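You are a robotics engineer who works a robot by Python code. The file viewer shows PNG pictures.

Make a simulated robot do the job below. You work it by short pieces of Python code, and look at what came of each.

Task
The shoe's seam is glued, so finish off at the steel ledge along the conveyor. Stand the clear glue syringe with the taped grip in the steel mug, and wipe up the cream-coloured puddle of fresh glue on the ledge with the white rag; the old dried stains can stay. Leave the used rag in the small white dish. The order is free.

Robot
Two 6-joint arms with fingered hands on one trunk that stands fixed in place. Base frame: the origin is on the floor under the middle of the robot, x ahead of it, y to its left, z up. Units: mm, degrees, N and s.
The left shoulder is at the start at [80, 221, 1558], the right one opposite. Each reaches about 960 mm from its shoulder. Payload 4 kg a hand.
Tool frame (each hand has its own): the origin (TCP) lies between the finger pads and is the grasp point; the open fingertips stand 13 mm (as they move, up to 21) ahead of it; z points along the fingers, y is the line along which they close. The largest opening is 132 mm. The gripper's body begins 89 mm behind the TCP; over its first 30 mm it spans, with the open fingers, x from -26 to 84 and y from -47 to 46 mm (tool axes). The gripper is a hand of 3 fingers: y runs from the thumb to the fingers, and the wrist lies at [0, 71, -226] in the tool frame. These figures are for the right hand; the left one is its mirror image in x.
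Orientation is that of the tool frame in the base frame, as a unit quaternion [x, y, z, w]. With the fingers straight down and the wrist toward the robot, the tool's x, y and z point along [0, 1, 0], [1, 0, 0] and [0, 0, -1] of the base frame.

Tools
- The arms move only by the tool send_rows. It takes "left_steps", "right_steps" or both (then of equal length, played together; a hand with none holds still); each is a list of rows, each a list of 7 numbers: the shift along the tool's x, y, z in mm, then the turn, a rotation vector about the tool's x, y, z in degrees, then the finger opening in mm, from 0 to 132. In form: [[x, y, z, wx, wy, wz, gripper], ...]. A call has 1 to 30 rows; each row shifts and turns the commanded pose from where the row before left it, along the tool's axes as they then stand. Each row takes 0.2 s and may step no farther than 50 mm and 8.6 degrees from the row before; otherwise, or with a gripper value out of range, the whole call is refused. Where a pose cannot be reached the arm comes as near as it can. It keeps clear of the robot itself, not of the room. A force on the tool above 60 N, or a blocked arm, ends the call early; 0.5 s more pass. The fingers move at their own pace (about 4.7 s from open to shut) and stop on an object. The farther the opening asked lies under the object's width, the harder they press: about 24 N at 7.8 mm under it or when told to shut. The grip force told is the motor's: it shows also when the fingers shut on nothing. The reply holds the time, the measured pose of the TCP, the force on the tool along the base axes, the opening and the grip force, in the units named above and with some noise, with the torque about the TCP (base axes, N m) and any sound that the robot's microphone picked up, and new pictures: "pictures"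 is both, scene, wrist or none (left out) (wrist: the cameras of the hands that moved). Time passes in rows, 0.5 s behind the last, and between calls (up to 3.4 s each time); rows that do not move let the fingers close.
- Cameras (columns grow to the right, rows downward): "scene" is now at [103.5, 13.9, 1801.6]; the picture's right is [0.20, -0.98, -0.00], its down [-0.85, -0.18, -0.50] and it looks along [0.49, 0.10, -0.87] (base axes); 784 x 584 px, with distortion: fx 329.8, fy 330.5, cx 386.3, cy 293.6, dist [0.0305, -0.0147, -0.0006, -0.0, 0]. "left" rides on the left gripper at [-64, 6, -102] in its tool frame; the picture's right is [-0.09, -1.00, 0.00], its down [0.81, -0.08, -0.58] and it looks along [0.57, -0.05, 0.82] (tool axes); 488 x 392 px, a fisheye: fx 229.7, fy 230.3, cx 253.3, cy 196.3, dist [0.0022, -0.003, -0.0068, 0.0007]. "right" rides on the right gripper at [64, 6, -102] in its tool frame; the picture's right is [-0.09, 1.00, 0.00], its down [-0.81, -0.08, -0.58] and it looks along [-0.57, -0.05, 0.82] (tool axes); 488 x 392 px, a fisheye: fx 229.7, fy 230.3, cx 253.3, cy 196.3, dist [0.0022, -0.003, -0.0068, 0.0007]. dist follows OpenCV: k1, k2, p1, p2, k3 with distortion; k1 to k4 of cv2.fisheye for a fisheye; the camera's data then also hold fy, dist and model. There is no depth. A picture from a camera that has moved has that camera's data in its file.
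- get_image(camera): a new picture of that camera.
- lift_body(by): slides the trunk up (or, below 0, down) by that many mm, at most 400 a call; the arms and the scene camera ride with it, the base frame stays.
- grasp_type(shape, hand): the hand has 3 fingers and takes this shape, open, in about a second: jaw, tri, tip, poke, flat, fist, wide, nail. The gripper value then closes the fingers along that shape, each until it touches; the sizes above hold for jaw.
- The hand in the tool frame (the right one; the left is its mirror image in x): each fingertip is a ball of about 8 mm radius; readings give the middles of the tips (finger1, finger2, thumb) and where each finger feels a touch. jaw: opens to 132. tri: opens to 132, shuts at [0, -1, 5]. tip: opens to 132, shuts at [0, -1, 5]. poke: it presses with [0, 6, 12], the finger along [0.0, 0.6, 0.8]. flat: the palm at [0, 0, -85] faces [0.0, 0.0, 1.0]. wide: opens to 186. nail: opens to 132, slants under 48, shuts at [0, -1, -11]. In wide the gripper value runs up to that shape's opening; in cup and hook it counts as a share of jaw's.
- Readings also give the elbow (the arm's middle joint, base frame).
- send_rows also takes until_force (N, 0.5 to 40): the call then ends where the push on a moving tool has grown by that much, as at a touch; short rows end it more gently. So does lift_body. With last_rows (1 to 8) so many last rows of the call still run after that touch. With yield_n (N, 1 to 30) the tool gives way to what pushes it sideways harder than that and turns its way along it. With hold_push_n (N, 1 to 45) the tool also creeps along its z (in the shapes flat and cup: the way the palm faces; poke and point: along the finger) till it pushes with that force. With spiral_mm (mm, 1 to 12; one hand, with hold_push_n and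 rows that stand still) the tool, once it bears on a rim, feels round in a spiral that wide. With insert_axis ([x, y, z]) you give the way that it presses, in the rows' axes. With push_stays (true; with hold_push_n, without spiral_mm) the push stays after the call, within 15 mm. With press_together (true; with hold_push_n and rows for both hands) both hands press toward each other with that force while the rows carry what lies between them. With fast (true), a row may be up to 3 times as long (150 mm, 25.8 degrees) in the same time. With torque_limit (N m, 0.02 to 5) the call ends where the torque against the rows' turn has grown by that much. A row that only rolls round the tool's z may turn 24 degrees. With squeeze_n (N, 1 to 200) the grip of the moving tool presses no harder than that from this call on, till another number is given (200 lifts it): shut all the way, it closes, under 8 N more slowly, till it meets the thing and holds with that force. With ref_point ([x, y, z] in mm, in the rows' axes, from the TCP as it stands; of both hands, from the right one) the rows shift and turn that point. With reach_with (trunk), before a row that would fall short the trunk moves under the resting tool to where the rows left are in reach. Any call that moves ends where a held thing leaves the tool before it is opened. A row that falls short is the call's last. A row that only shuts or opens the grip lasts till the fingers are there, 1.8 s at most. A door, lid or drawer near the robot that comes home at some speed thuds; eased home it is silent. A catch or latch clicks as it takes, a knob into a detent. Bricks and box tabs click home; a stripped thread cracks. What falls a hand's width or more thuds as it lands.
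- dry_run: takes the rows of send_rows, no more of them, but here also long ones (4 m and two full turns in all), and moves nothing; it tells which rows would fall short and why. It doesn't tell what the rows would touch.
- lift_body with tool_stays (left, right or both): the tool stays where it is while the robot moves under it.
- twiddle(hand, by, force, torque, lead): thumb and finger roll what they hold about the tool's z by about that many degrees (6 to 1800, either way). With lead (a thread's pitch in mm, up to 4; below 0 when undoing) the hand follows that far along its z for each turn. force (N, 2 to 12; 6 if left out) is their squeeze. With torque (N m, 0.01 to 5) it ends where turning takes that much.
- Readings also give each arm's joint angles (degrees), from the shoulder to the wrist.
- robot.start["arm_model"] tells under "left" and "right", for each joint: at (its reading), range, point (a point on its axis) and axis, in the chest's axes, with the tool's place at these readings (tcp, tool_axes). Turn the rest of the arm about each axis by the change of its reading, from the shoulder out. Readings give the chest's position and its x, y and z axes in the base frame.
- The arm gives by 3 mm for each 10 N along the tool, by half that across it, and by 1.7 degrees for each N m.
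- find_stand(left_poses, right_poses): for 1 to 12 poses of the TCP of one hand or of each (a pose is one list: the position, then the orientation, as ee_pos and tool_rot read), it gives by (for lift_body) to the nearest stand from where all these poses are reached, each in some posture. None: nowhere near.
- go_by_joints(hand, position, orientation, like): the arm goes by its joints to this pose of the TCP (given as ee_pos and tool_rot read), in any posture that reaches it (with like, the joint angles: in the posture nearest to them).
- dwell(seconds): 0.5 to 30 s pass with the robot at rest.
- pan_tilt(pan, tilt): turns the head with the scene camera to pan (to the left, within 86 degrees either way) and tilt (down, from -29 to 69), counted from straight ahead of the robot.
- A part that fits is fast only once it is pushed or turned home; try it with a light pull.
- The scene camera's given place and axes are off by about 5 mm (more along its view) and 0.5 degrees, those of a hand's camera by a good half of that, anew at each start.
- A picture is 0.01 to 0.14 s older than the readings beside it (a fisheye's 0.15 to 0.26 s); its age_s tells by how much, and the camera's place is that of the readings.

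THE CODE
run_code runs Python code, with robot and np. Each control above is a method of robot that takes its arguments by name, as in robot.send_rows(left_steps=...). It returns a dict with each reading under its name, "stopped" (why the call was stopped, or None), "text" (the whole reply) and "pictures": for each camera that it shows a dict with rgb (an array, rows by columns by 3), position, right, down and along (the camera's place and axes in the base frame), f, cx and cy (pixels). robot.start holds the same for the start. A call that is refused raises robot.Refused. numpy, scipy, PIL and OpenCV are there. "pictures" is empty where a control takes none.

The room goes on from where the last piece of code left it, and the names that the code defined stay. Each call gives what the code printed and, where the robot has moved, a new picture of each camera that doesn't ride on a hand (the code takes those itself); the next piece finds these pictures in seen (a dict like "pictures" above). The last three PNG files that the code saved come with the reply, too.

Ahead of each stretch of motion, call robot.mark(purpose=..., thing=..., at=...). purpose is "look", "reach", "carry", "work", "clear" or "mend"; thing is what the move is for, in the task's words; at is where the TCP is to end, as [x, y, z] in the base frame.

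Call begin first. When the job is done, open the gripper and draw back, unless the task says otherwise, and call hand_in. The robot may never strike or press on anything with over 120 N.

Request:
begin()

```text
The code runs in /workdir/runs/start0.
clock: 0.0
left_ee_pos: [600.3, 220.9, 941.2]
left_tool_rot: [0.707, 0.707, -0.001, -0.001]
left_ft_force: [-0.2, 0.5, -0.6]
left_ft_torque: [0.0, -0.04, -0.01]
left_grip_width: 131.7
left_grip_force: 0.1
left_shape: jaw
left_fingertips: [[-12.1, 74.2, 4.7], [11.9, 73.6, 5.5], [0.0, -74.8, 3.2]]
left_joint angles: [0.0, 38.8, 0.0, 37.2, 0.0, -115.8, 0.0]
left_elbow: [343.1, 222.0, 1291.1]
right_ee_pos: [600.8, -222.0, 943.0]
right_tool_rot: [0.707, 0.707, 0.0, 0.0]
right_ft_force: [0.1, -0.1, 0.3]
right_ft_torque: [-0.01, 0.0, 0.01]
right_grip_width: 131.9
right_grip_force: 0.0
right_shape: jaw
right_fingertips: [[11.5, 74.1, 5.2], [-12.1, 74.1, 4.9], [0.8, -75.8, 4.1]]
right_joint angles: [0.0, 38.8, 0.0, 37.3, 0.0, -115.9, 0.0]
right_elbow: [344.6, -220.4, 1288.8]
trunk travel left (down, up): [-811.0, 29.0]
chest position: [4.8, 0.0, 1558.1]
chest axes: [[1.0, 0.0, -0.0036], [0.0, 1.0, 0.0], [0.0036, 0.0, 1.0]]
head pan, tilt: [11.8, 59.9]
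at 0 s; pictures: scene
```

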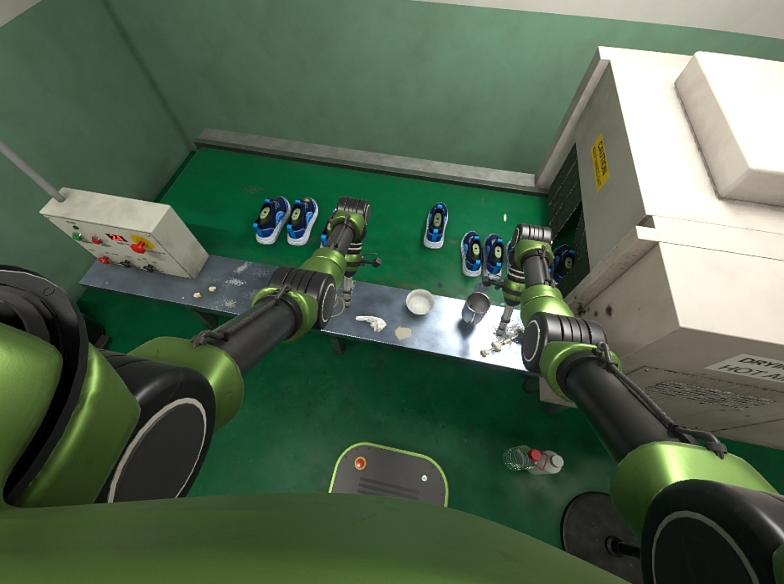

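```python
import numpy as np, cv2
from PIL import Image
print(robot.start.keys())
print(robot.start['text'])
p=robot.start['pictures']['scene']
print({k:v for k,v in p.items() if k!='rgb'})
def crop(p,box,name,s=4):
    im=Image.fromarray(p['rgb']).crop(box)
    im=im.resize((im.width*s,im.height*s),Image.BICUBIC); im.save(name)
crop(p,(330,260,560,380),'a.png',6)
L=robot.get_image(camera='left'); R=robot.get_image(camera='right')
print(L.keys())
pl=L['pictures']['left']; pr=R['pictures']['right']
crop(pl,(0,0,488,392),'l.png',2);crop(pr,(0,0,488,392),'r.png',2)
print({k:v for k,v in pl.items() if k!='rgb'})
print({k:v for k,v in pr.items() if k!='rgb'})
print(robot.start['arm_model'])
```

```text
dict_keys(['stopped', 'text', 'clock', 'left_ee_pos', 'left_tool_rot', 'left_ft_force', 'left_ft_torque', 'left_grip_width', 'left_grip_force', 'left_shape', 'left_fingertips', 'left_joint angles', 'left_elbow', 'right_ee_pos', 'right_tool_rot', 'right_ft_force', 'right_ft_torque', 'right_grip_width', 'right_grip_force', 'right_shape', 'right_fingertips', 'right_joint angles', 'right_elbow', 'trunk travel left (down, up)', 'chest position', 'chest axes', 'head pan, tilt', 'pictures', 'arm_model'])
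clock: 0.0
left_ee_pos: [600.3, 220.9, 941.2]
left_tool_rot: [0.707, 0.707, -0.001, -0.001]
left_ft_force: [-0.2, 0.5, -0.6]
left_ft_torque: [0.0, -0.04, -0.01]
left_grip_width: 131.7
left_grip_force: 0.1
left_shape: jaw
left_fingertips: [[-12.1, 74.2, 4.7], [11.9, 73.6, 5.5], [0.0, -74.8, 3.2]]
left_joint angles: [0.0, 38.8, 0.0, 37.2, 0.0, -115.8, 0.0]
left_elbow: [343.1, 222.0, 1291.1]
right_ee_pos: [600.8, -222.0, 943.0]
right_tool_rot: [0.707, 0.707, 0.0, 0.0]
right_ft_force: [0.1, -0.1, 0.3]
right_ft_torque: [-0.01, 0.0, 0.01]
right_grip_width: 131.9
right_grip_force: 0.0
right_shape: jaw
right_fingertips: [[11.5, 74.1, 5.2], [-12.1, 74.1, 4.9], [0.8, -75.8, 4.1]]
right_joint angles: [0.0, 38.8, 0.0, 37.3, 0.0, -115.9, 0.0]
right_elbow: [344.6, -220.4, 1288.8]
trunk travel left (down, up): [-811.0, 29.0]
chest position: [4.8, 0.0, 1558.1]
chest axes: [[1.0, 0.0, -0.0036], [0.0, 1.0, 0.0], [0.0036, 0.0, 1.0]]
head pan, tilt: [11.8, 59.9]
{'position': array([ 103.5,   13.9, 1801.6]), 'right': array([ 2.037e-01, -9.790e-01, -7.000e-04]), 'down': array([-0.8492, -0.1763, -0.4978]), 'along': array([ 0.4873,  0.102 , -0.8673]), 'f': 329.8, 'cx': 386.3, 'cy': 293.6, 'fy': 330.5, 'dist': array([ 0.0305, -0.0147, -0.0006, -0.    ,  0.    ]), 'model': 'radial', 'age_s': 0.048}
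dict_keys(['stopped', 'text', 'taken', 'pictures'])
{'position': array([ 608.2,  156.3, 1044.3]), 'right': array([-0.9958, -0.0921,  0.0023]), 'down': array([-0.0741,  0.8152,  0.5743]), 'along': array([-0.0548,  0.5718, -0.8186]), 'f': 229.7, 'cx': 253.3, 'cy': 196.3, 'fy': 230.3, 'dist': array([ 0.0022, -0.003 , -0.0068,  0.0007]), 'model': 'fisheye', 'age_s': 0.242}
{'position': array([ 606.4, -155.9, 1045. ]), 'right': array([ 0.9957, -0.0924, -0.0023]), 'down': array([-0.0742, -0.8139,  0.5763]), 'along': array([-0.0552, -0.5736, -0.8173]), 'f': 229.7, 'cx': 253.3, 'cy': 196.3, 'fy': 230.3, 'dist': array([ 0.0022, -0.003 , -0.0068,  0.0007]), 'model': 'fisheye', 'age_s': 0.245}
{'left': {'at': [0.0, 38.77, 0.0, 37.2, 0.0, -115.84, 0.0], 'range': [[-107.0, 107.0], [-66.0, 124.0], [0.0, 0.0], [2.0, 147.0], [-164.0, 164.0], [-115.0, 115.0], [-172.0, 172.0]], 'point': [[74.0, 220.8, 104.0], [74.4, 220.8, 0.4], [145.2, 220.8, -87.0], [339.8, 220.8, -267.2], [437.0, 220.8, -330.2], [662.8, 220.8, -385.8], [618.2, 220.8, -439.7]], 'axis': [[-0.0036, 0.0, 1.0], [0.0, -1.0, 0.0], [0.0, 0.0, 0.0], [0.0, -1.0, 0.0], [-0.971, 0.0, 0.2389], [0.0, -1.0, 0.0], [0.6382, 0.0, 0.7699]], 'slides': [False, False, False, False, False, False, False], 'tcp': [593.5, 220.8, -611.8], 'tool_axes': [[0.0, 1.0, 0.0], [1.0, 0.0, 0.006], [0.006, 0.0, -1.0]]}, 'right': {'at': [0.0, 38.75, 0.0, 37.33, 0.0, -115.94, 0.0], 'range': [[-107.0, 107.0], [-66.0, 124.0], [0.0, 0.0], [2.0, 147.0], [-164.0, 164.0], [-115.0, 115.0], [-172.0, 172.0]], 'point': [[74.0, -220.8, 104.0], [74.4, -220.8, 0.4], [145.1, -220.8, -87.1], [339.7, -220.9, -267.3], [437.0, -220.9, -330.1], [662.9, -220.9, -385.3], [618.3, -220.9, -439.2]], 'axis': [[0.0036, 0.0, -1.0], [-0.0001, -1.0, 0.0], [0.0, 0.0, 0.0], [-0.0001, -1.0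, 0.0], [0.9715, -0.0001, -0.2371], [-0.0001, -1.0, 0.0], [-0.6382, 0.0, -0.7699]], 'slides': [False, False, False, False, False, False, False], 'tcp': [593.6, -220.9, -611.3], 'tool_axes': [[0.0001, 1.0, 0.0], [1.0, -0.0001, 0.006], [0.006, 0.0, -1.0]]}}
at 0 s; pictures: a.png, l.png, r.png
```

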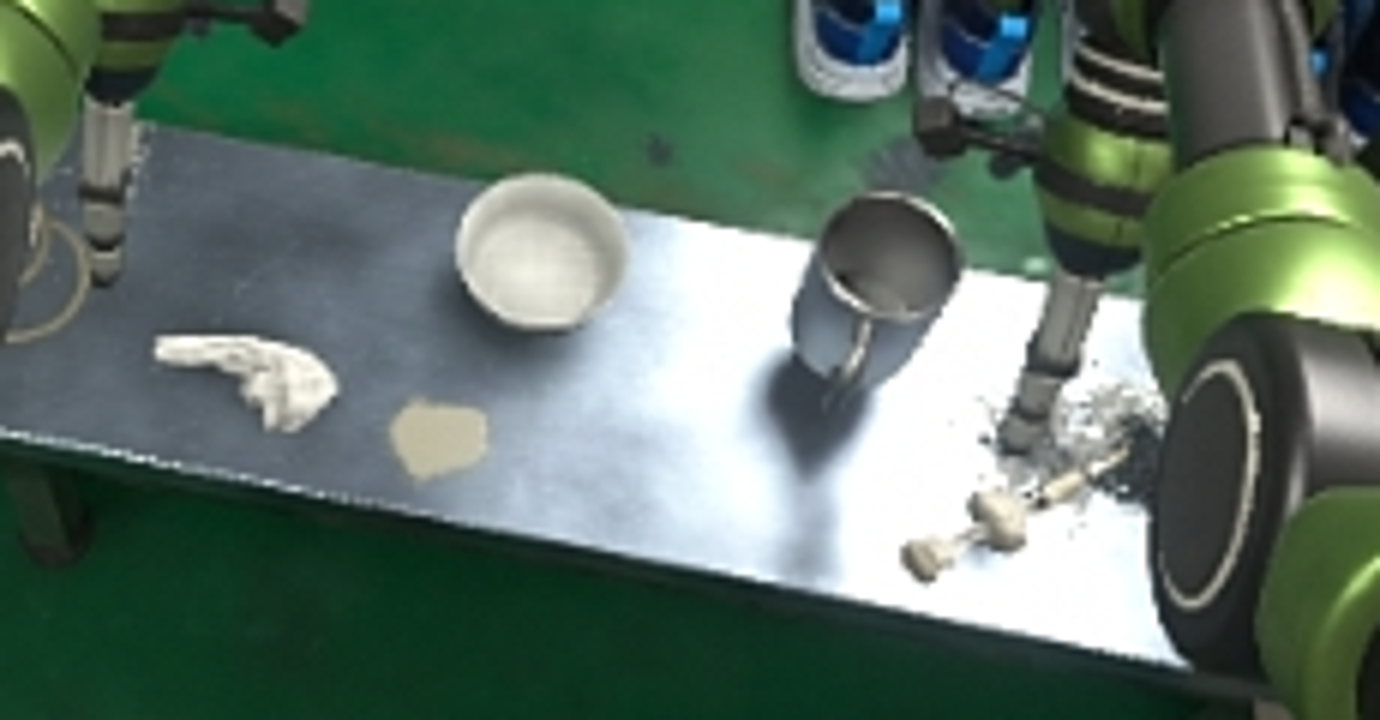

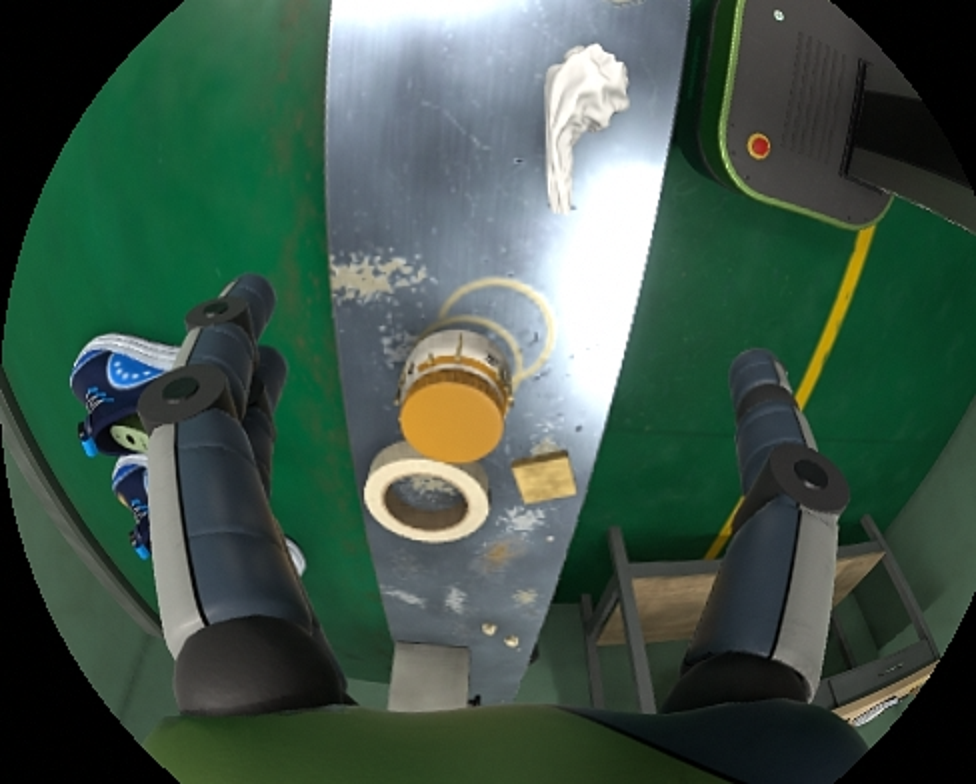

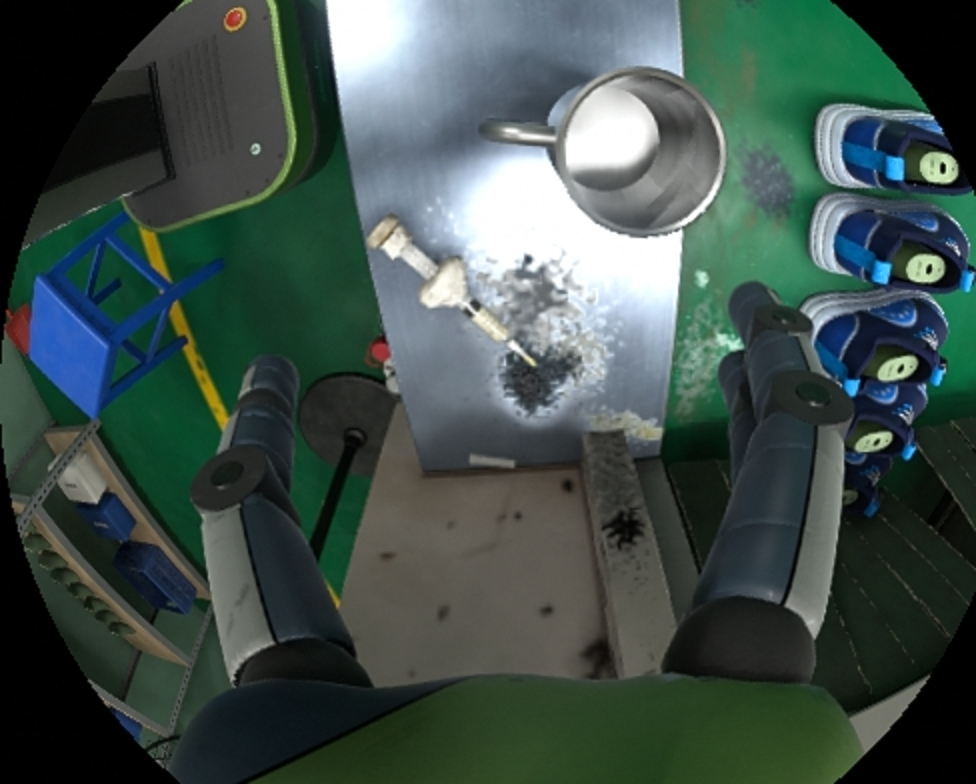

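```python
from scipy.spatial.transform import Rotation as Rot
def K(p): return np.array([[p['f'],0,p['cx']],[0,p.get('fy',p['f']),p['cy']],[0,0,1.]])
def Rm(p): return np.array([p['right'],p['down'],p['along']]).T
def ray(p,u,v):
    pt=np.array([[[u,v]]],float)
    if p.get('model')=='fisheye': n=cv2.fisheye.undistortPoints(pt,K(p),np.array(p['dist'],float))
    else: n=cv2.undistortPoints(pt,K(p),np.array(p['dist'],float))
    d=Rm(p)@np.array([n[0,0,0],n[0,0,1],1]); return np.array(p['position'],float),d/np.linalg.norm(d)
def onz(p,u,v,z):
    o,d=ray(p,u,v); return o+d*(z-o[2])/d[2]
def proj(p,X):
    X=np.atleast_2d(np.array(X,float)); c=(X-p['position'])@Rm(p)
    if p.get('model')=='fisheye': uv,_=cv2.fisheye.projectPoints(c.reshape(-1,1,3),np.zeros(3),np.zeros(3),K(p),np.array(p['dist'],float))
    else: uv,_=cv2.projectPoints(c,np.zeros(3),np.zeros(3),K(p),np.array(p['dist'],float))
    return uv.reshape(-1,2)
def tri(*obs):
    A=np.zeros((3,3));b=np.zeros(3);rs=[]
    for p,u,v in obs:
        o,d=ray(p,u,v);M=np.eye(3)-np.outer(d,d);A+=M;b+=M@o;rs.append((o,M))
    X=np.linalg.solve(A,b);return X.round(1),[round(float(np.linalg.norm(M@(X-o))),1) for o,M in rs]
from PIL import ImageDraw
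def gcrop(p,box,name,s=8,step=10,pts=None):
    im=Image.fromarray(p['rgb']).crop(box); im=im.resize((im.width*s,im.height*s),Image.BICUBIC)
    d=ImageDraw.Draw(im)
    for u in range((box[0]//step+1)*step,box[2],step):
        x=(u-box[0]+.5)*s; d.line([x,0,x,8],fill='red'); d.text((x+2,8),str(u),fill='red')
        for v in range((box[1]//step+1)*step,box[3],step):
            y=(v-box[1]+.5)*s; d.ellipse([x-1,y-1,x+1,y+1],fill='red')
    for v in range((box[1]//step+1)*step,box[3],step):
        y=(v-box[1]+.5)*s; d.text((2,y),str(v),fill='red')
    if pts is not None:
        for u,v in proj(p,pts):
            x=(u-box[0]+.5)*s;y=(v-box[1]+.5)*s; d.ellipse([x-2,y-2,x+2,y+2],fill='cyan')
    im.save(name)
ps=robot.get_image(camera='scene')['pictures']['scene']
ps0,pl0,pr0=ps,pl,pr
gcrop(ps,(450,280,540,370),'a.png',12)
gcrop(pr,(165,20,375,215),'r.png',6)
gcrop(pl,(240,0,350,120),'l.png',8)
```

```text
at 0 s; pictures: a.png, r.png, l.png
```

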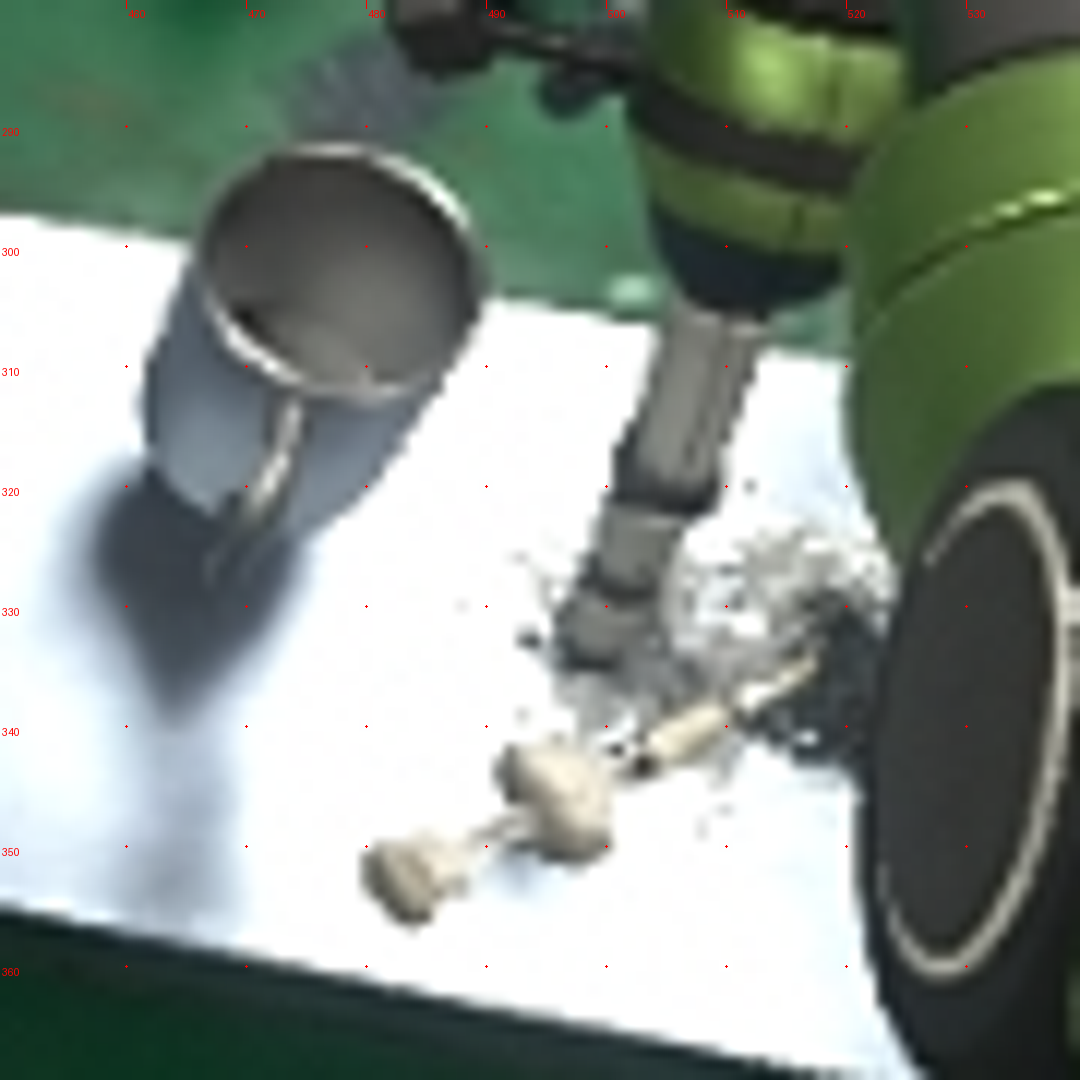

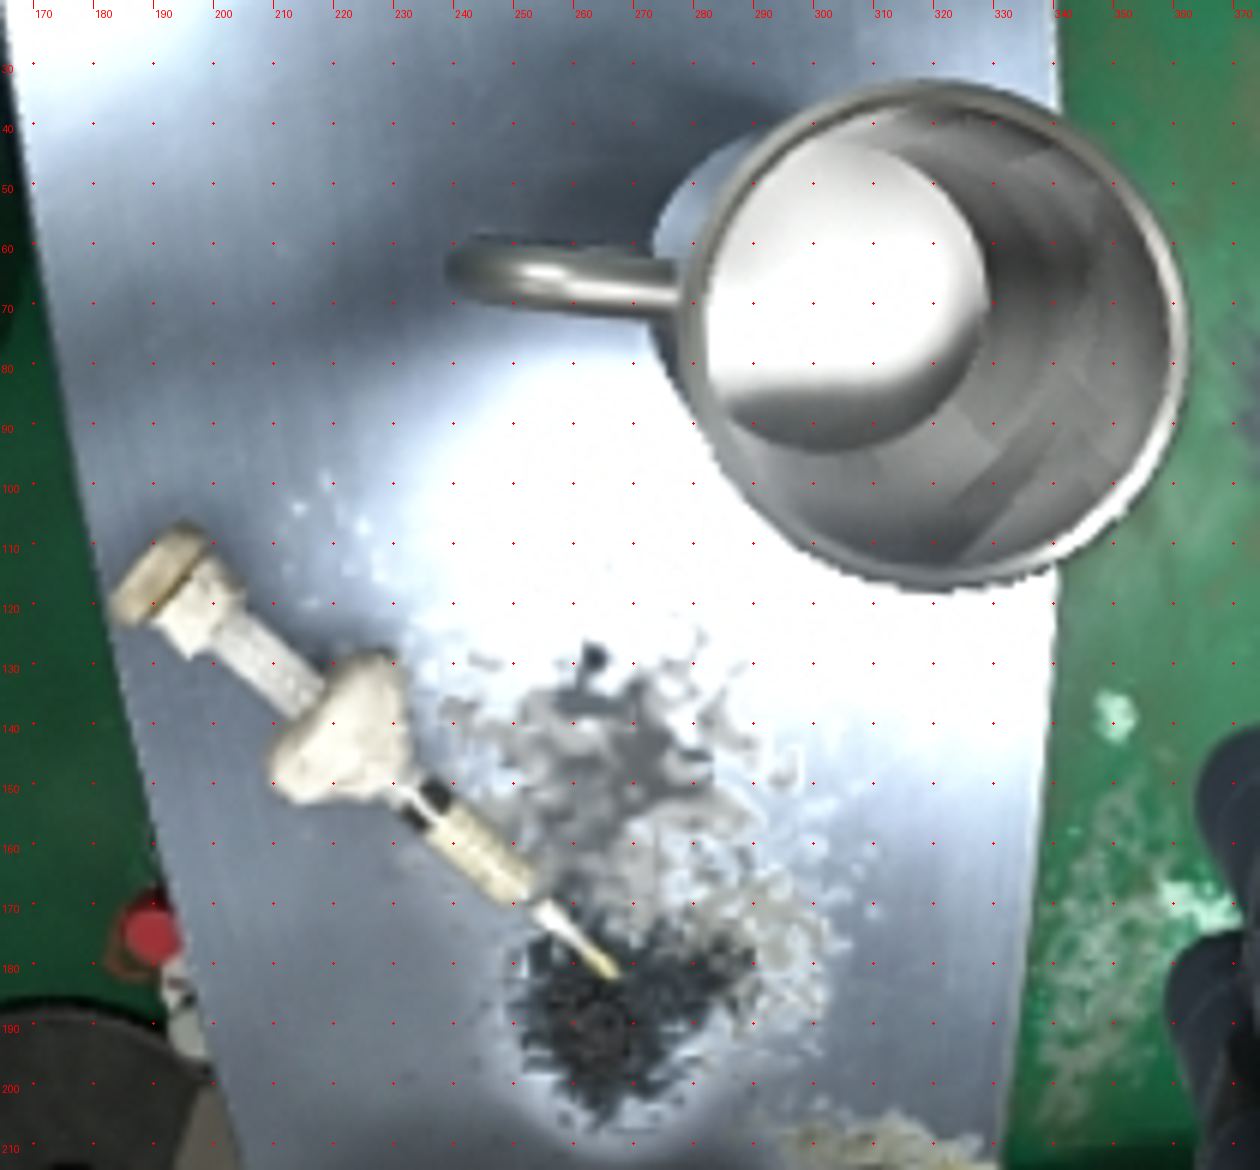

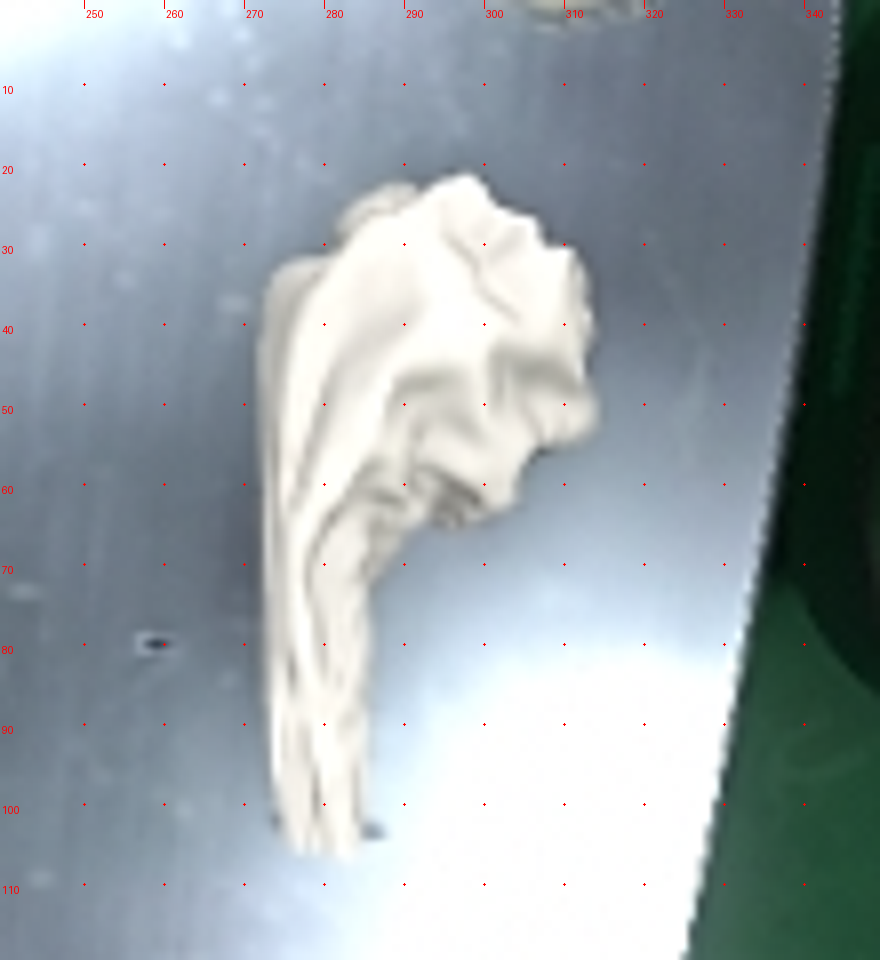

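```python
print('tip',tri((ps,517.3,334.3),(pr,267.3,182.3)))
print('piston',tri((ps,502.3,342.8),(pr,235.5,153.5)))
print('grip',tri((ps,496,346.3),(pr,222,141.5)))
print('knob',tri((ps,482.7,353),(pr,190.5,115)))
print('barrel end',tri((ps,509.8,339),(pr,251.5,168)))
print('rim',tri((ps,478,302),(pr,320,75)))
print('spot',tri((ps,493.5,332.8),(pr,263.3,129)))
gcrop(ps,(345,280,440,350),'a.png',12)
```

```text
tip (array([ 610.4, -320.5,  783.5]), [2.0, 2.0])
piston (array([ 572.4, -275. ,  780.4]), [0.9, 0.9])
grip (array([ 557.3, -256.8,  778.3]), [0.1, 0.1])
knob (array([ 524.8, -216.3,  780. ]), [0.7, 0.7])
barrel end (array([ 590.8, -298.3,  780. ]), [1.4, 1.4])
rim (array([ 654.1, -171.3,  872.9]), [1.6, 1.6])
spot (array([ 609.7, -249.8,  765.8]), [0.2, 0.2])
at 0 s; pictures: a.png
```

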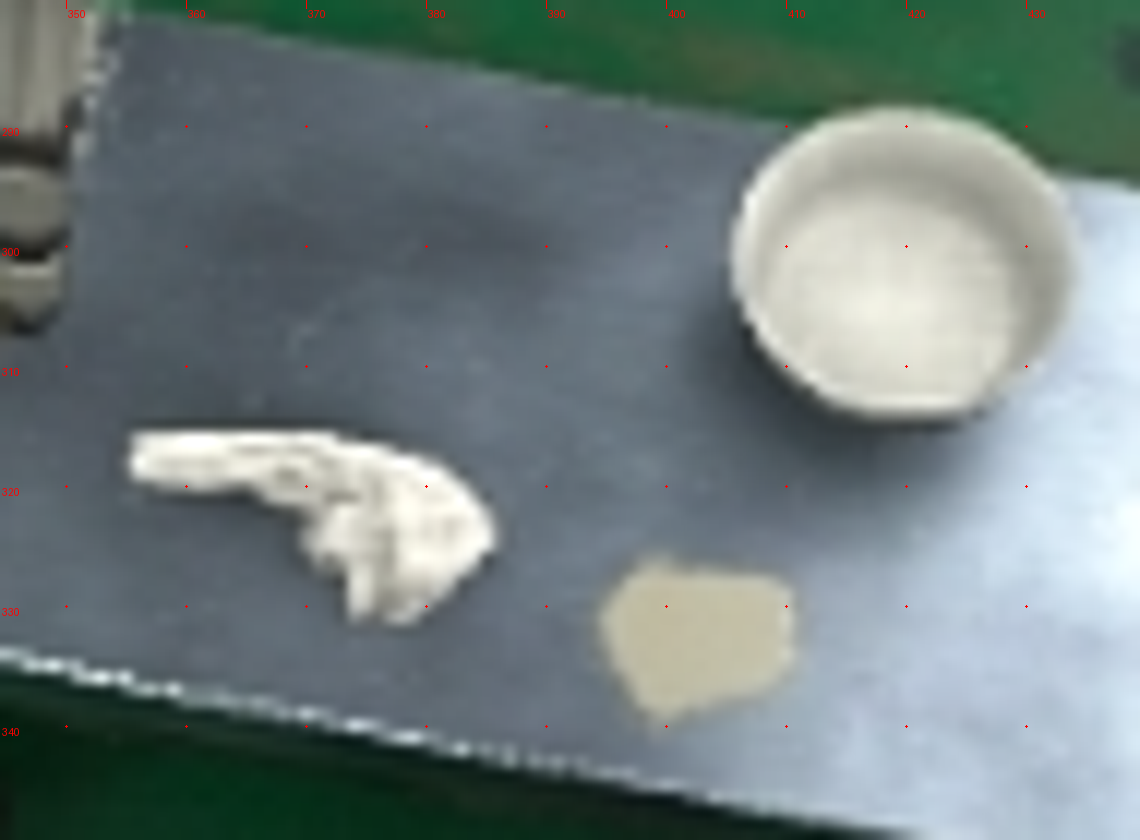

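```python
print('tail',tri((ps,355.3,317.5),(pl,279.5,106)))
print('ragtip',tri((ps,385.7,324),(pl,297.5,21.5)))
print('ragcorner',tri((ps,374,331),(pl,313.5,53)))
def top(p,z,xr,yr,s=3):
    xs=np.arange(xr[1],xr[0],-1/s); ys=np.arange(yr[1],yr[0],-1/s)
    X,Y=np.meshgrid(xs,ys,indexing='ij'); P=np.stack([X.ravel(),Y.ravel(),np.full(X.size,z)],1)
    uv=proj(p,P).reshape(X.shape+(2,)).astype(np.float32)
    c=((P-p['position'])@p['along']).reshape(X.shape)
    im=cv2.remap(p['rgb'],uv[...,0],uv[...,1],cv2.INTER_CUBIC); im[c<1]=0
    im=Image.fromarray(im);d=ImageDraw.Draw(im)
    for x in range((xr[0]//20+1)*20,xr[1],20):
        d.text((2,(xr[1]-x)*s-5),str(x),fill='red')
        for y in range((yr[0]//20+1)*20,yr[1],20):
            u=(yr[1]-y)*s;v=(xr[1]-x)*s; d.ellipse([u-1,v-1,u+1,v+1],fill='red')
    for y in range((yr[0]//20+1)*20,yr[1],20): d.text(((yr[1]-y)*s-8,2),str(y),fill='red')
    return im
top(ps,768,(460,780),(-440,300),2).save('a.png')
top(pr,768,(460,780),(-480,-40),3).save('r.png')
top(pl,768,(460,780),(-40,400),3).save('l.png')
```

```text
tail (array([570. , 218.5, 764.9]), [3.4, 3.4])
ragtip (array([563.3, 111. , 776.1]), [1.4, 1.4])
ragcorner (array([536.7, 145.2, 760.1]), [2.4, 2.4])
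at 0 s; pictures: a.png, r.png, l.png
```

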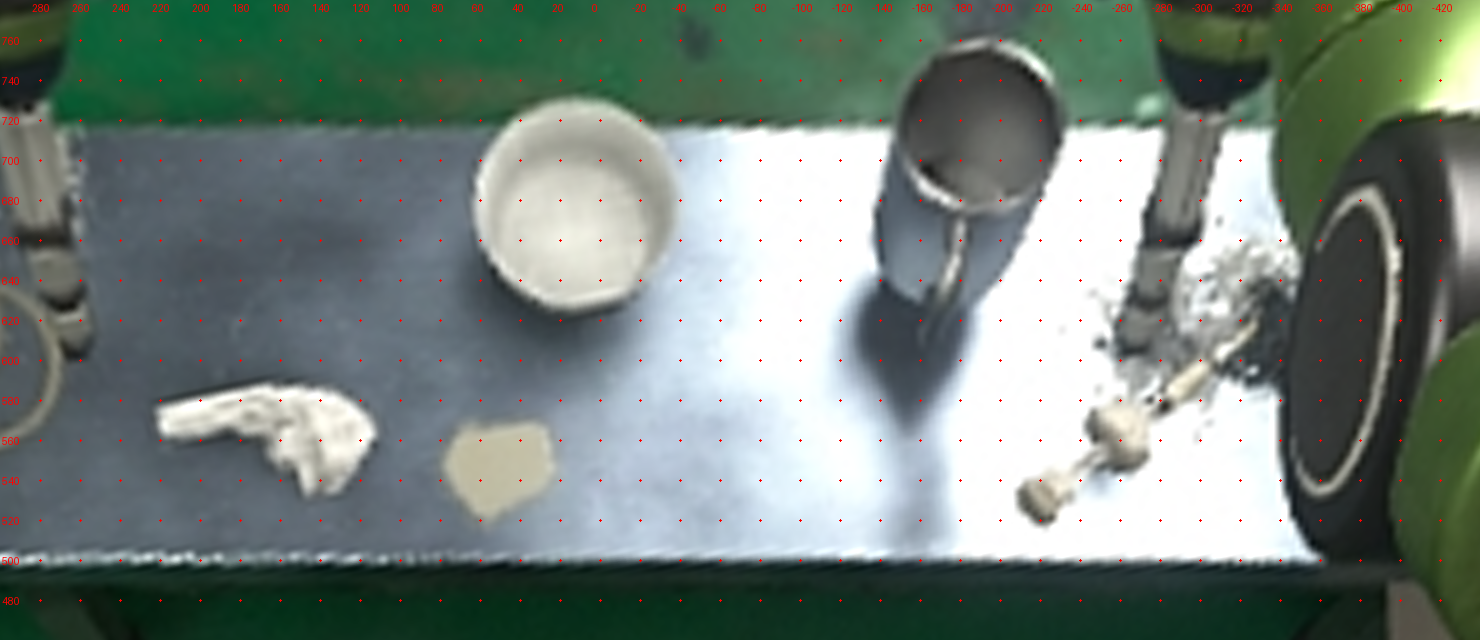

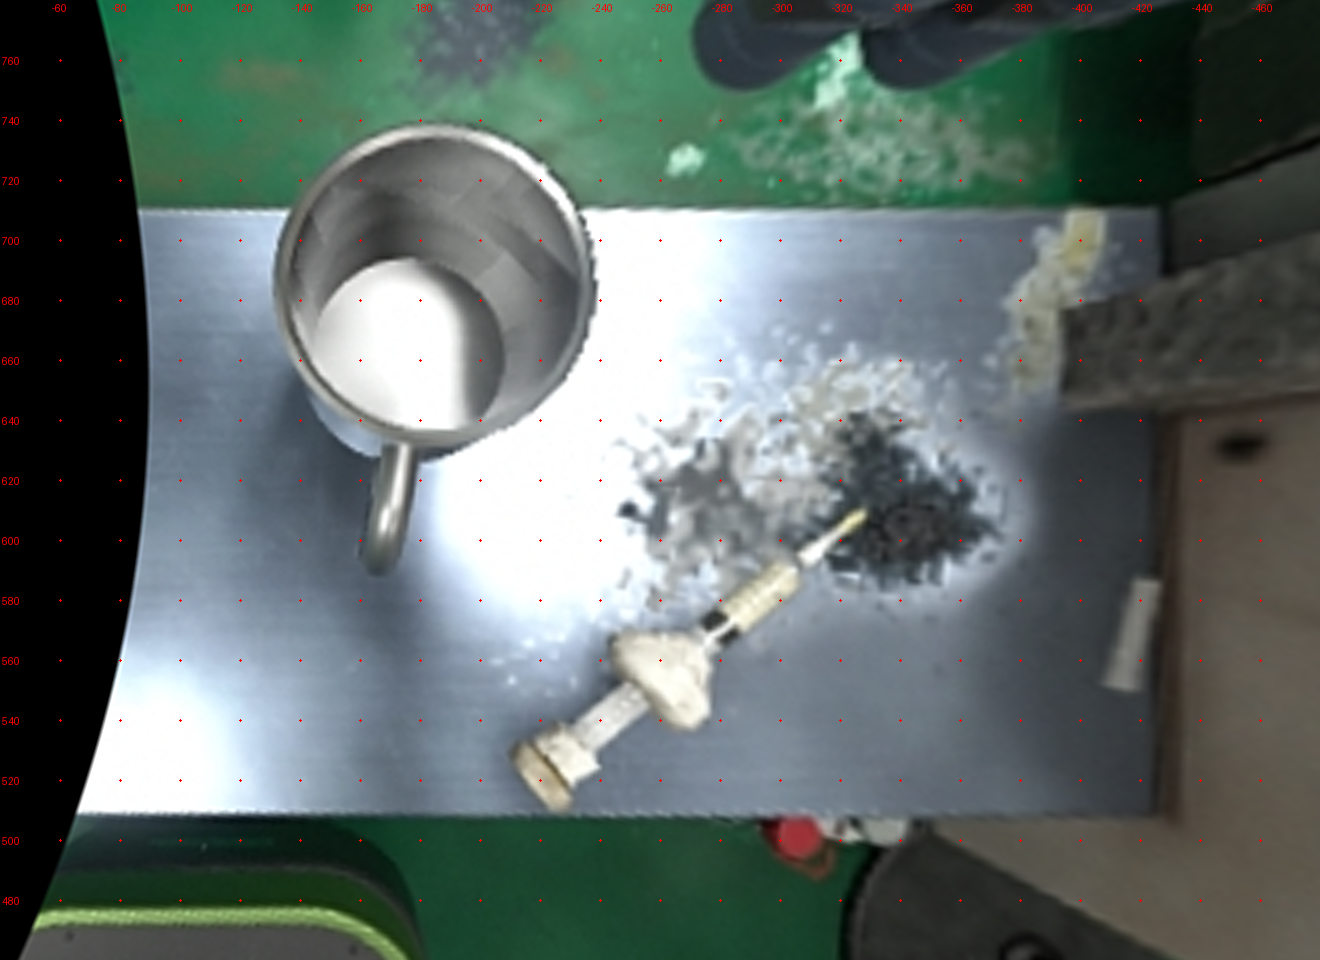

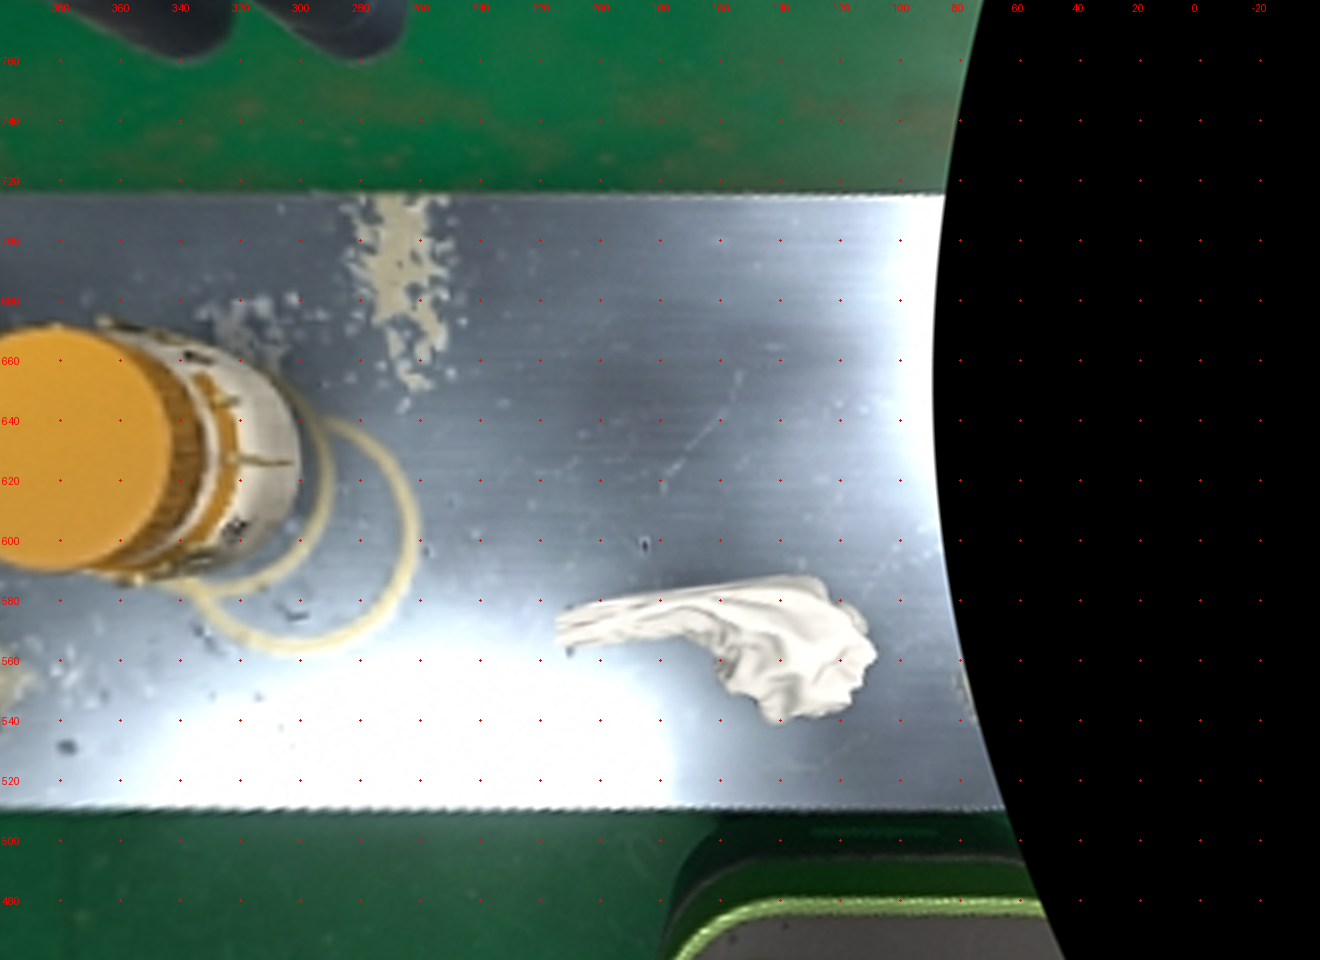

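```python
from scipy.optimize import least_squares
AM=robot.start['arm_model']
def fk(hand,q,chest):
    m=AM[hand]; R=np.eye(3); t=np.zeros(3); pts=[]
    for i in range(7):
        a=np.array(m['axis'][i]); p=np.array(m['point'][i]); pts.append(R@p+t)
        if np.linalg.norm(a)<.5: continue
        Ri=Rot.from_rotvec(a/np.linalg.norm(a)*np.radians(q[i]-m['at'][i])).as_matrix()
        t=R@(p-Ri@p)+t; R=R@Ri
    C=np.array(robot.start['chest axes']).T
    return C@(R@np.array(m['tcp'])+t)+chest, C@R@np.array(m['tool_axes']).T, np.array(pts)@C.T+chest
def ik(hand,P,Rt,chest,q0):
    m=AM[hand]; idx=[0,1,3,4,5,6]; lo=np.array([m['range'][i][0] for i in idx]);hi=np.array([m['range'][i][1] for i in idx])
    def full(x):
        q=np.zeros(7);q[idx]=x;return q
    def f(x):
        p,R,_=fk(hand,full(x),chest); return np.r_[p-P,3*np.degrees(Rot.from_matrix(R@Rt.T).as_rotvec())]
    s=least_squares(f,np.clip(np.array(q0)[idx],lo+.1,hi-.1),bounds=(lo,hi))
    return full(s.x),np.linalg.norm(s.fun)
ch0=np.array(robot.start['chest position'])
print(fk('right',robot.start['right_joint angles'],ch0)[:2])
R0=np.array([[0,1,0],[1,0,0],[0,0,-1.]]).T
def Rz(a): return Rot.from_euler('z',a,degrees=True).as_matrix()
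def Ry(a): return Rot.from_euler('y',a,degrees=True).as_matrix()
def Rx(a): return Rot.from_euler('x',a,degrees=True).as_matrix()
Rg=Rz(39)@R0
Rv=np.array([[0,0,1],[0,-1,0],[1,0,0.]]).T
np.set_printoptions(precision=1,suppress=True,linewidth=160)
from scipy.spatial.transform import Slerp
for dz in (-100,-140,-180):
  ch=ch0+[0,0,dz]
  print('dz',dz)
  for P in ([563,135,755],[545,20,755],[665,10,830],[665,10,790]):
    print(' L',P,ik('left',np.array(P),R0,ch,robot.start['left_joint angles']))
  for phi in (0,20):
    q,e=ik('right',np.array([540,-242,760]),Rg,ch,robot.start['right_joint angles']);print(' g',q,round(e,1))
    sl=Slerp([0,1],Rot.from_matrix([Rg,Rz(phi)@Rv]))
    for t in np.linspace(0,1,7):
        P=np.array([540,-242,830])*(1-t)+t*np.array([655,-173,1000])
        q,e=ik('right',P,sl(t).as_matrix(),ch,q);print('  ',phi,round(t,2),q,round(e,1),fk('right',q,ch)[2][[3,5]].ravel())
    q,e=ik('right',np.array([655,-173,875]),Rz(phi)@Rv,ch,q);print('  end',q,round(e,1),fk('right',q,ch)[2][[3,5]].ravel())
```

```text
(array([ 596.71168514, -220.90005114,  944.93319726]), array([[ 1.00000000e-04,  1.00001854e+00,  3.44721866e-03],
       [ 1.00000000e+00, -9.99993169e-05, -1.04719406e-07],
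       [-3.60000000e-07,  3.44721867e-03, -1.00001854e+00]]))
dz -100
 L [563, 135, 755] (array([ -8.8,  43.5,   0. ,  12.1,   5.7, -92.7,   7.2]), np.float64(9.905871757268072))
 L [545, 20, 755] (array([-20.6,  43.8,   0. ,  12.1,  13. , -90. ,  16.5]), np.float64(15.595642106784343))
 L [665, 10, 830] (array([-17.9,  52.6,   0. ,  12.1,  11.4, -90.9,  15.3]), np.float64(47.54428883354034))
 L [665, 10, 790] (array([-18. ,  49.6,   0. ,  12.1,  11.4, -84.7,  14.5]), np.float64(61.62555823704696))
 g [  -2.6   28.5    0.    39.9  -22.9 -101.5  -34.3] 0.0
   0 0.0 [  -2.5   22.5    0.    61.7  -25.1 -115.   -41.4] 4.2 [ 257.4 -213.1 1126.2  593.4 -198.5 1053.6]
   0 0.17 [   5.    18.8    0.    72.5   -4.2 -115.   -32.7] 10.9 [ 235.6 -234.7 1115.6  577.  -264.7 1085.2]
   0 0.33 [  11.3   16.2    0.    78.9   17.2 -114.9  -20.6] 0.0 [ 217.4 -248.4 1108.7  554.7 -315.7 1101.1]
   0 0.5 [  15.9   10.9    0.    84.1   37.3 -105.5  -10.1] 0.0 [ 183.1 -250.4 1097.2  514.  -344.4 1088.7]
   0 0.67 [ 17.1   4.7   0.   87.2  55.1 -90.1  -3.2] 0.0 [ 145.  -241.1 1087.7  472.8 -342.1 1061.1]
   0 0.83 [ 13.4  -0.8   0.   87.9  72.8 -69.   -1.6] 0.0 [ 111.3 -228.5 1082.8  441.7 -307.1 1027.9]
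   0 1.0 [  3.7  -3.2   0.   85.8  97.7 -44.2 -10.7] 0.0 [  95.9 -222.  1081.7  429.4 -243.7 1000. ]
  end [  3.7   6.9   0.   50.6 119.3 -52.4 -42.6] 0.0 [ 161.8 -226.3 1090.5  429.4 -243.7  875. ]
 g [  -2.6   28.5    0.    39.9  -22.9 -101.5  -34.3] 0.0
   20 0.0 [  -2.5   22.5    0.    61.7  -25.1 -115.   -41.4] 4.2 [ 257.4 -213.1 1126.2  593.4 -198.5 1053.6]
   20 0.17 [   5.1   21.     0.    68.5   -5.3 -115.   -36.2] 15.3 [ 248.4 -236.  1121.8  588.7 -266.3 1081. ]
   20 0.33 [  11.6   19.4    0.    72.7   15.8 -115.   -27.2] 13.1 [ 236.1 -253.  1117.1  572.3 -321.7 1091.6]
   20 0.5 [  16.4   18.     0.    74.3   35.9 -113.9  -17.4] 0.0 [ 225.1 -263.9 1113.4  554.3 -361.  1089.5]
   20 0.67 [  19.3   13.8    0.    76.1   55.  -104.6  -10.4] 0.0 [ 198.2 -262.5 1103.1  520.9 -375.3 1064.1]
   20 0.83 [ 18.8   8.8   0.   77.1  73.1 -91.1  -6.9] 0.0 [ 169.  -251.4 1093.5  489.5 -360.3 1031.3]
   20 1.0 [ 13.9   4.4   0.   77.2  92.4 -74.   -8.7] 0.0 [ 144.1 -236.9 1087.3  467.2 -316.5 1000. ]
  end [ 13.9  17.8   0.   34.7 100.  -77.2 -38.5] 0.0 [ 225.9 -257.1 1112.9  467.2 -316.6  875. ]
dz -140
 L [563, 135, 755] (array([  -8.8,   37.4,    0. ,   30.7,    5.9, -107.7,    8.6]), np.float64(1.1468864635437805e-13))
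 L [545, 20, 755] (array([-20.5,  45.8,   0. ,  14.2,  13.2, -98. ,  17.9]), np.float64(2.29508370674571e-13))
 L [665, 10, 830] (array([-17.9,  55.7,   0. ,  12.1,  11.6, -96.9,  16.2]), np.float64(35.05396658384575))
 L [665, 10, 790] (array([-17.9,  52.6,   0. ,  12.1,  11.4, -90.9,  15.3]), np.float64(47.54428883354034))
 g [  -2.6   24.3    0.    54.   -24.  -110.6  -38.4] 0.0
   0 0.0 [  -2.    18.2    0.    73.3  -26.7 -115.   -46.5] 28.5 [ 232.3 -215.7 1073.9  575.  -204.  1045.1]
   0 0.17 [   5.5   15.     0.    82.8   -3.7 -115.   -34. ] 33.4 [ 212.2 -233.7 1065.8  554.5 -266.8 1074.4]
   0 0.33 [  11.5   13.3    0.    87.6   18.9 -115.   -18.9] 19.1 [ 199.7 -245.4 1062.   535.8 -313.9 1088.8]
   0 0.5 [  15.9   11.1    0.    90.4   38.6 -110.7   -5.8] 0.0 [ 184.4 -250.8 1057.6  514.  -344.4 1088.7]
   0 0.67 [ 17.1   4.6   0.   94.   55.3 -93.9   2.3] 0.0 [ 144.3 -240.9 1047.5  472.8 -342.1 1061.1]
   0 0.83 [ 13.4  -1.4   0.   95.3  70.5 -71.1   5.2] 0.0 [ 107.3 -227.6 1042.4  441.7 -307.1 1027.9]
   0 1.0 [  3.7  -4.4   0.   93.8  90.6 -43.7  -0.9] 0.0 [  88.6 -221.5 1041.5  429.4 -243.7 1000. ]
  end [  3.7   2.1   0.   64.6 112.4 -48.4 -31.9] 0.0 [ 130.9 -224.2 1044.9  429.4 -243.7  875. ]
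 g [  -2.6   24.3    0.    54.   -24.  -110.6  -38.4] 0.0
   20 0.0 [  -2.    18.2    0.    73.3  -26.7 -115.   -46.5] 28.5 [ 232.3 -215.7 1073.9  575.  -204.  1045.1]
   20 0.17 [   5.6   16.7    0.    79.8   -4.8 -115.   -37.8] 38.9 [ 222.6 -235.  1070.   565.1 -268.7 1070.7]
   20 0.33 [  11.9   15.7    0.    82.7   17.9 -115.   -25.5] 34.1 [ 214.2 -249.4 1067.5  550.7 -320.3 1079.6]
   20 0.5 [  16.4   15.7    0.    82.8   38.5 -115.   -13.3] 13.5 [ 211.7 -260.  1067.6  541.4 -357.3 1080.7]
   20 0.67 [  19.3   13.4    0.    83.2   56.7 -108.4   -4.5] 0.0 [ 196.1 -261.8 1062.3  520.9 -375.3 1064.1]
   20 0.83 [ 18.8   8.    0.   84.8  73.3 -93.1  -0.2] 0.0 [ 164.3 -249.8 1052.2  489.5 -360.3 1031.3]
   20 1.0 [ 13.9   3.2   0.   85.5  90.4 -73.9  -1.4] 0.0 [ 136.1 -234.9 1045.9  467.2 -316.5 1000. ]
  end [ 13.9  10.8   0.   53.6  97.1 -75.5 -26.5] 0.0 [ 183.7 -246.7 1057.   467.2 -316.5  875. ]
dz -180
 L [563, 135, 755] (array([  -8.8,   36.7,    0. ,   37.5,    6.3, -115. ,    9.6]), np.float64(11.71206555161815))
 L [545, 20, 755] (array([ -20.5,   35.4,    0. ,   41.6,   14.3, -114.5,   22. ]), np.float64(1.8176485703221075e-13))
 L [665, 10, 830] (array([ -17.8,   58.7,    0. ,   12.1,   11.8, -102.7,   17.1]), np.float64(24.00986530950506))
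 L [665, 10, 790] (array([-17.9,  55.7,   0. ,  12.1,  11.6, -96.9,  16.2]), np.float64(35.05396658384575))
 g [  -2.3   21.5    0.    64.3  -25.5 -115.   -42.7] 10.7
   0 0.0 [  -1.7   14.2    0.    84.7  -28.4 -115.   -50.9] 48.7 [ 208.  -217.1 1024.   551.6 -207.1 1039.5]
   0 0.17 [   5.9   11.6    0.    92.4   -3.3 -115.   -34.6] 53.1 [ 191.4 -232.4 1018.6  530.6 -267.2 1064.5]
   0 0.33 [  11.7   10.8    0.    95.5   20.7 -115.   -16.7] 36.5 [ 184.7 -242.7 1017.1  516.5 -311.3 1076.9]
   0 0.5 [  15.8   11.6    0.    96.2   40.4 -115.    -1.5] 2.0 [ 187.7 -251.7 1018.6  512.  -343.7 1087.2]
   0 0.67 [ 17.1   5.2   0.   99.9  55.8 -97.6   7.7] 0.0 [ 147.9 -242.  1008.3  472.8 -342.1 1061.1]
   0 0.83 [ 13.4  -1.3   0.  101.9  68.5 -73.5  11.8] 0.0 [ 107.9 -227.7 1002.5  441.7 -307.1 1027.9]
   0 1.0 [  3.7  -4.7   0.  100.8  83.7 -44.1   8.8] 0.0 [  86.1 -221.3 1001.4  429.4 -243.7 1000. ]
  end [  3.7  -1.    0.   75.6 105.6 -45.9 -21.8] 0.0 [ 110.6 -222.9 1002.7  429.4 -243.7  875. ]
 g [  -2.3   21.5    0.    64.3  -25.5 -115.   -42.7] 10.7
   20 0.0 [  -1.7   14.2    0.    84.7  -28.4 -115.   -50.9] 48.7 [ 208.  -217.1 1024.   551.6 -207.1 1039.5]
   20 0.17 [   6.    12.9    0.    90.1   -4.4 -115.   -38.5] 59.3 [ 199.6 -233.5 1021.3  539.4 -269.1 1061.7]
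   20 0.33 [  12.2   12.7    0.    91.7   20.  -115.   -23.2] 52.4 [ 195.7 -246.  1020.7  528.8 -317.9 1068.4]
   20 0.5 [  16.4   13.6    0.    90.8   41.2 -115.    -8.9] 28.3 [ 199.  -256.2 1022.7  525.8 -352.6 1070.6]
   20 0.67 [  19.3   13.8    0.    89.4   58.7 -111.9    1.4] 0.0 [ 198.4 -262.6 1023.1  520.9 -375.3 1064.1]
   20 0.83 [ 18.8   8.    0.   91.5  73.8 -95.    6.2] 0.0 [ 164.2 -249.8 1012.2  489.5 -360.3 1031.3]
   20 1.0 [ 13.9   2.7   0.   92.7  88.4 -73.9   5.6] 0.0 [ 133.2 -234.2 1005.5  467.2 -316.5 1000. ]
  end [ 13.9   7.    0.   66.1  94.8 -74.6 -17.5] 0.0 [ 160.2 -240.9 1010.7  467.2 -316.5  875. ]
at 0 s; pictures: none, as the robot has not moved
```

```python
state=dict(robot.start)
def upd(r):
    state.update({k:v for k,v in r.items() if k!='pictures'}); return r
def pose(h): return np.array(state[h+'_ee_pos'],float),Rot.from_quat(state[h+'_tool_rot']).as_matrix()
def rows_from(P0,R0_,seq):
    rows=[];P,R=P0,R0_
    for P1,R1,g in seq:
        P1=np.array(P1,float)
        rows.append([*(R.T@(P1-P)),*np.degrees(Rot.from_matrix(R.T@R1).as_rotvec()),g]);P,R=P1,R1
    return [[float(x) for x in r] for r in rows]
def line(P0,Ra,P1,Rb,g,n,ease=True):
    sl=Slerp([0,1],Rot.from_matrix([Ra,Rb]));out=[]
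    for i in range(1,n+1):
        t=i/n
        if ease: t=0.5*t+0.5*(t*t*(3-2*t))
        out.append((np.array(P0)*(1-t)+np.array(P1,float)*t,sl(min(t,1)).as_matrix(),g))
    return out
def show(r,h):
    print('stopped',r['stopped'],'t',r.get('clock'))
    for k in r:
        if k.startswith(h): print(' ',k,r[k])
    print('  chest',r.get('chest position'))
    ex=[l for l in r['text'].split('\n') if not l.startswith(('left_','right_','clock','chest','trunk','head'))]
    if ex: print(ex)
P,R=pose('right')
rows=rows_from(P,R,line(P,R,[538,-240,900],Rg,56,8))
print(robot.dry_run(right_steps=rows)['text'])
robot.mark(purpose='reach',thing='glue syringe',at=[538,-240,760])
r=upd(robot.send_rows(right_steps=rows));show(r,'right')
pr1=robot.get_image(camera='right')['pictures']['right']
print(pr1['position'])
crop(pr1,(0,0,488,392),'r.png',2)
top(pr1,748,(460,780),(-480,-40),3).save('a.png')
top(pr0,748,(460,780),(-480,-40),3).save('l.png')
```

```text
right hand would fall short: row 3 (row 3: joint 5 at its end (1 is at the shoulder); short by 12.0 mm and 6.0 degrees; another posture of the arm reaches the last pose; with reach_with the robot looks for a place from which the rows are in reach)
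right fingertips at the last pose, as now bent (base frame): [[585.0, -183.0, 896.0], [601.0, -202.0, 896.0], [477.0, -286.0, 897.0]]
stopped None t 1.4
  right_ee_pos [585.4, -226.4, 928.9]
  right_tool_rot [0.64, 0.768, 0.0, -0.001]
  right_ft_force [0.3, -0.7, 0.3]
  right_ft_torque [0.01, 0.02, -0.03]
  right_grip_width 61.0
  right_grip_force 5.5
  right_shape jaw
  right_fingertips [[11.8, 38.9, 4.3], [-11.4, 38.9, 5.3], [0.2, -38.8, 4.6]]
  right_joint angles [-0.7, 35.4, 0.0, 40.9, -6.9, -115.8, -10.5]
  right_elbow [328.5, -218.6, 1271.9]
  right hand out of reach, approached as far as the arm can row 3 (row 3: joint 5 at its end (1 is at the shoulder); short by 6.0 mm and 3.0 degrees)
  right joints allow a turn about the tool's z of [180.0, -160.0]
  chest [4.9, 0.0, 1558.1]
['right hand out of reach, approached as far as the arm can: row 3 (row 3: joint 5 at its end (1 is at the shoulder); short by 6.0 mm and 3.0 degrees)', "right joints allow a turn about the tool's z of: [180.0, -160.0]"]
[ 579.4 -162.  1030.3]
at 1 s; pictures: scene, r.png, a.png, l.png
```

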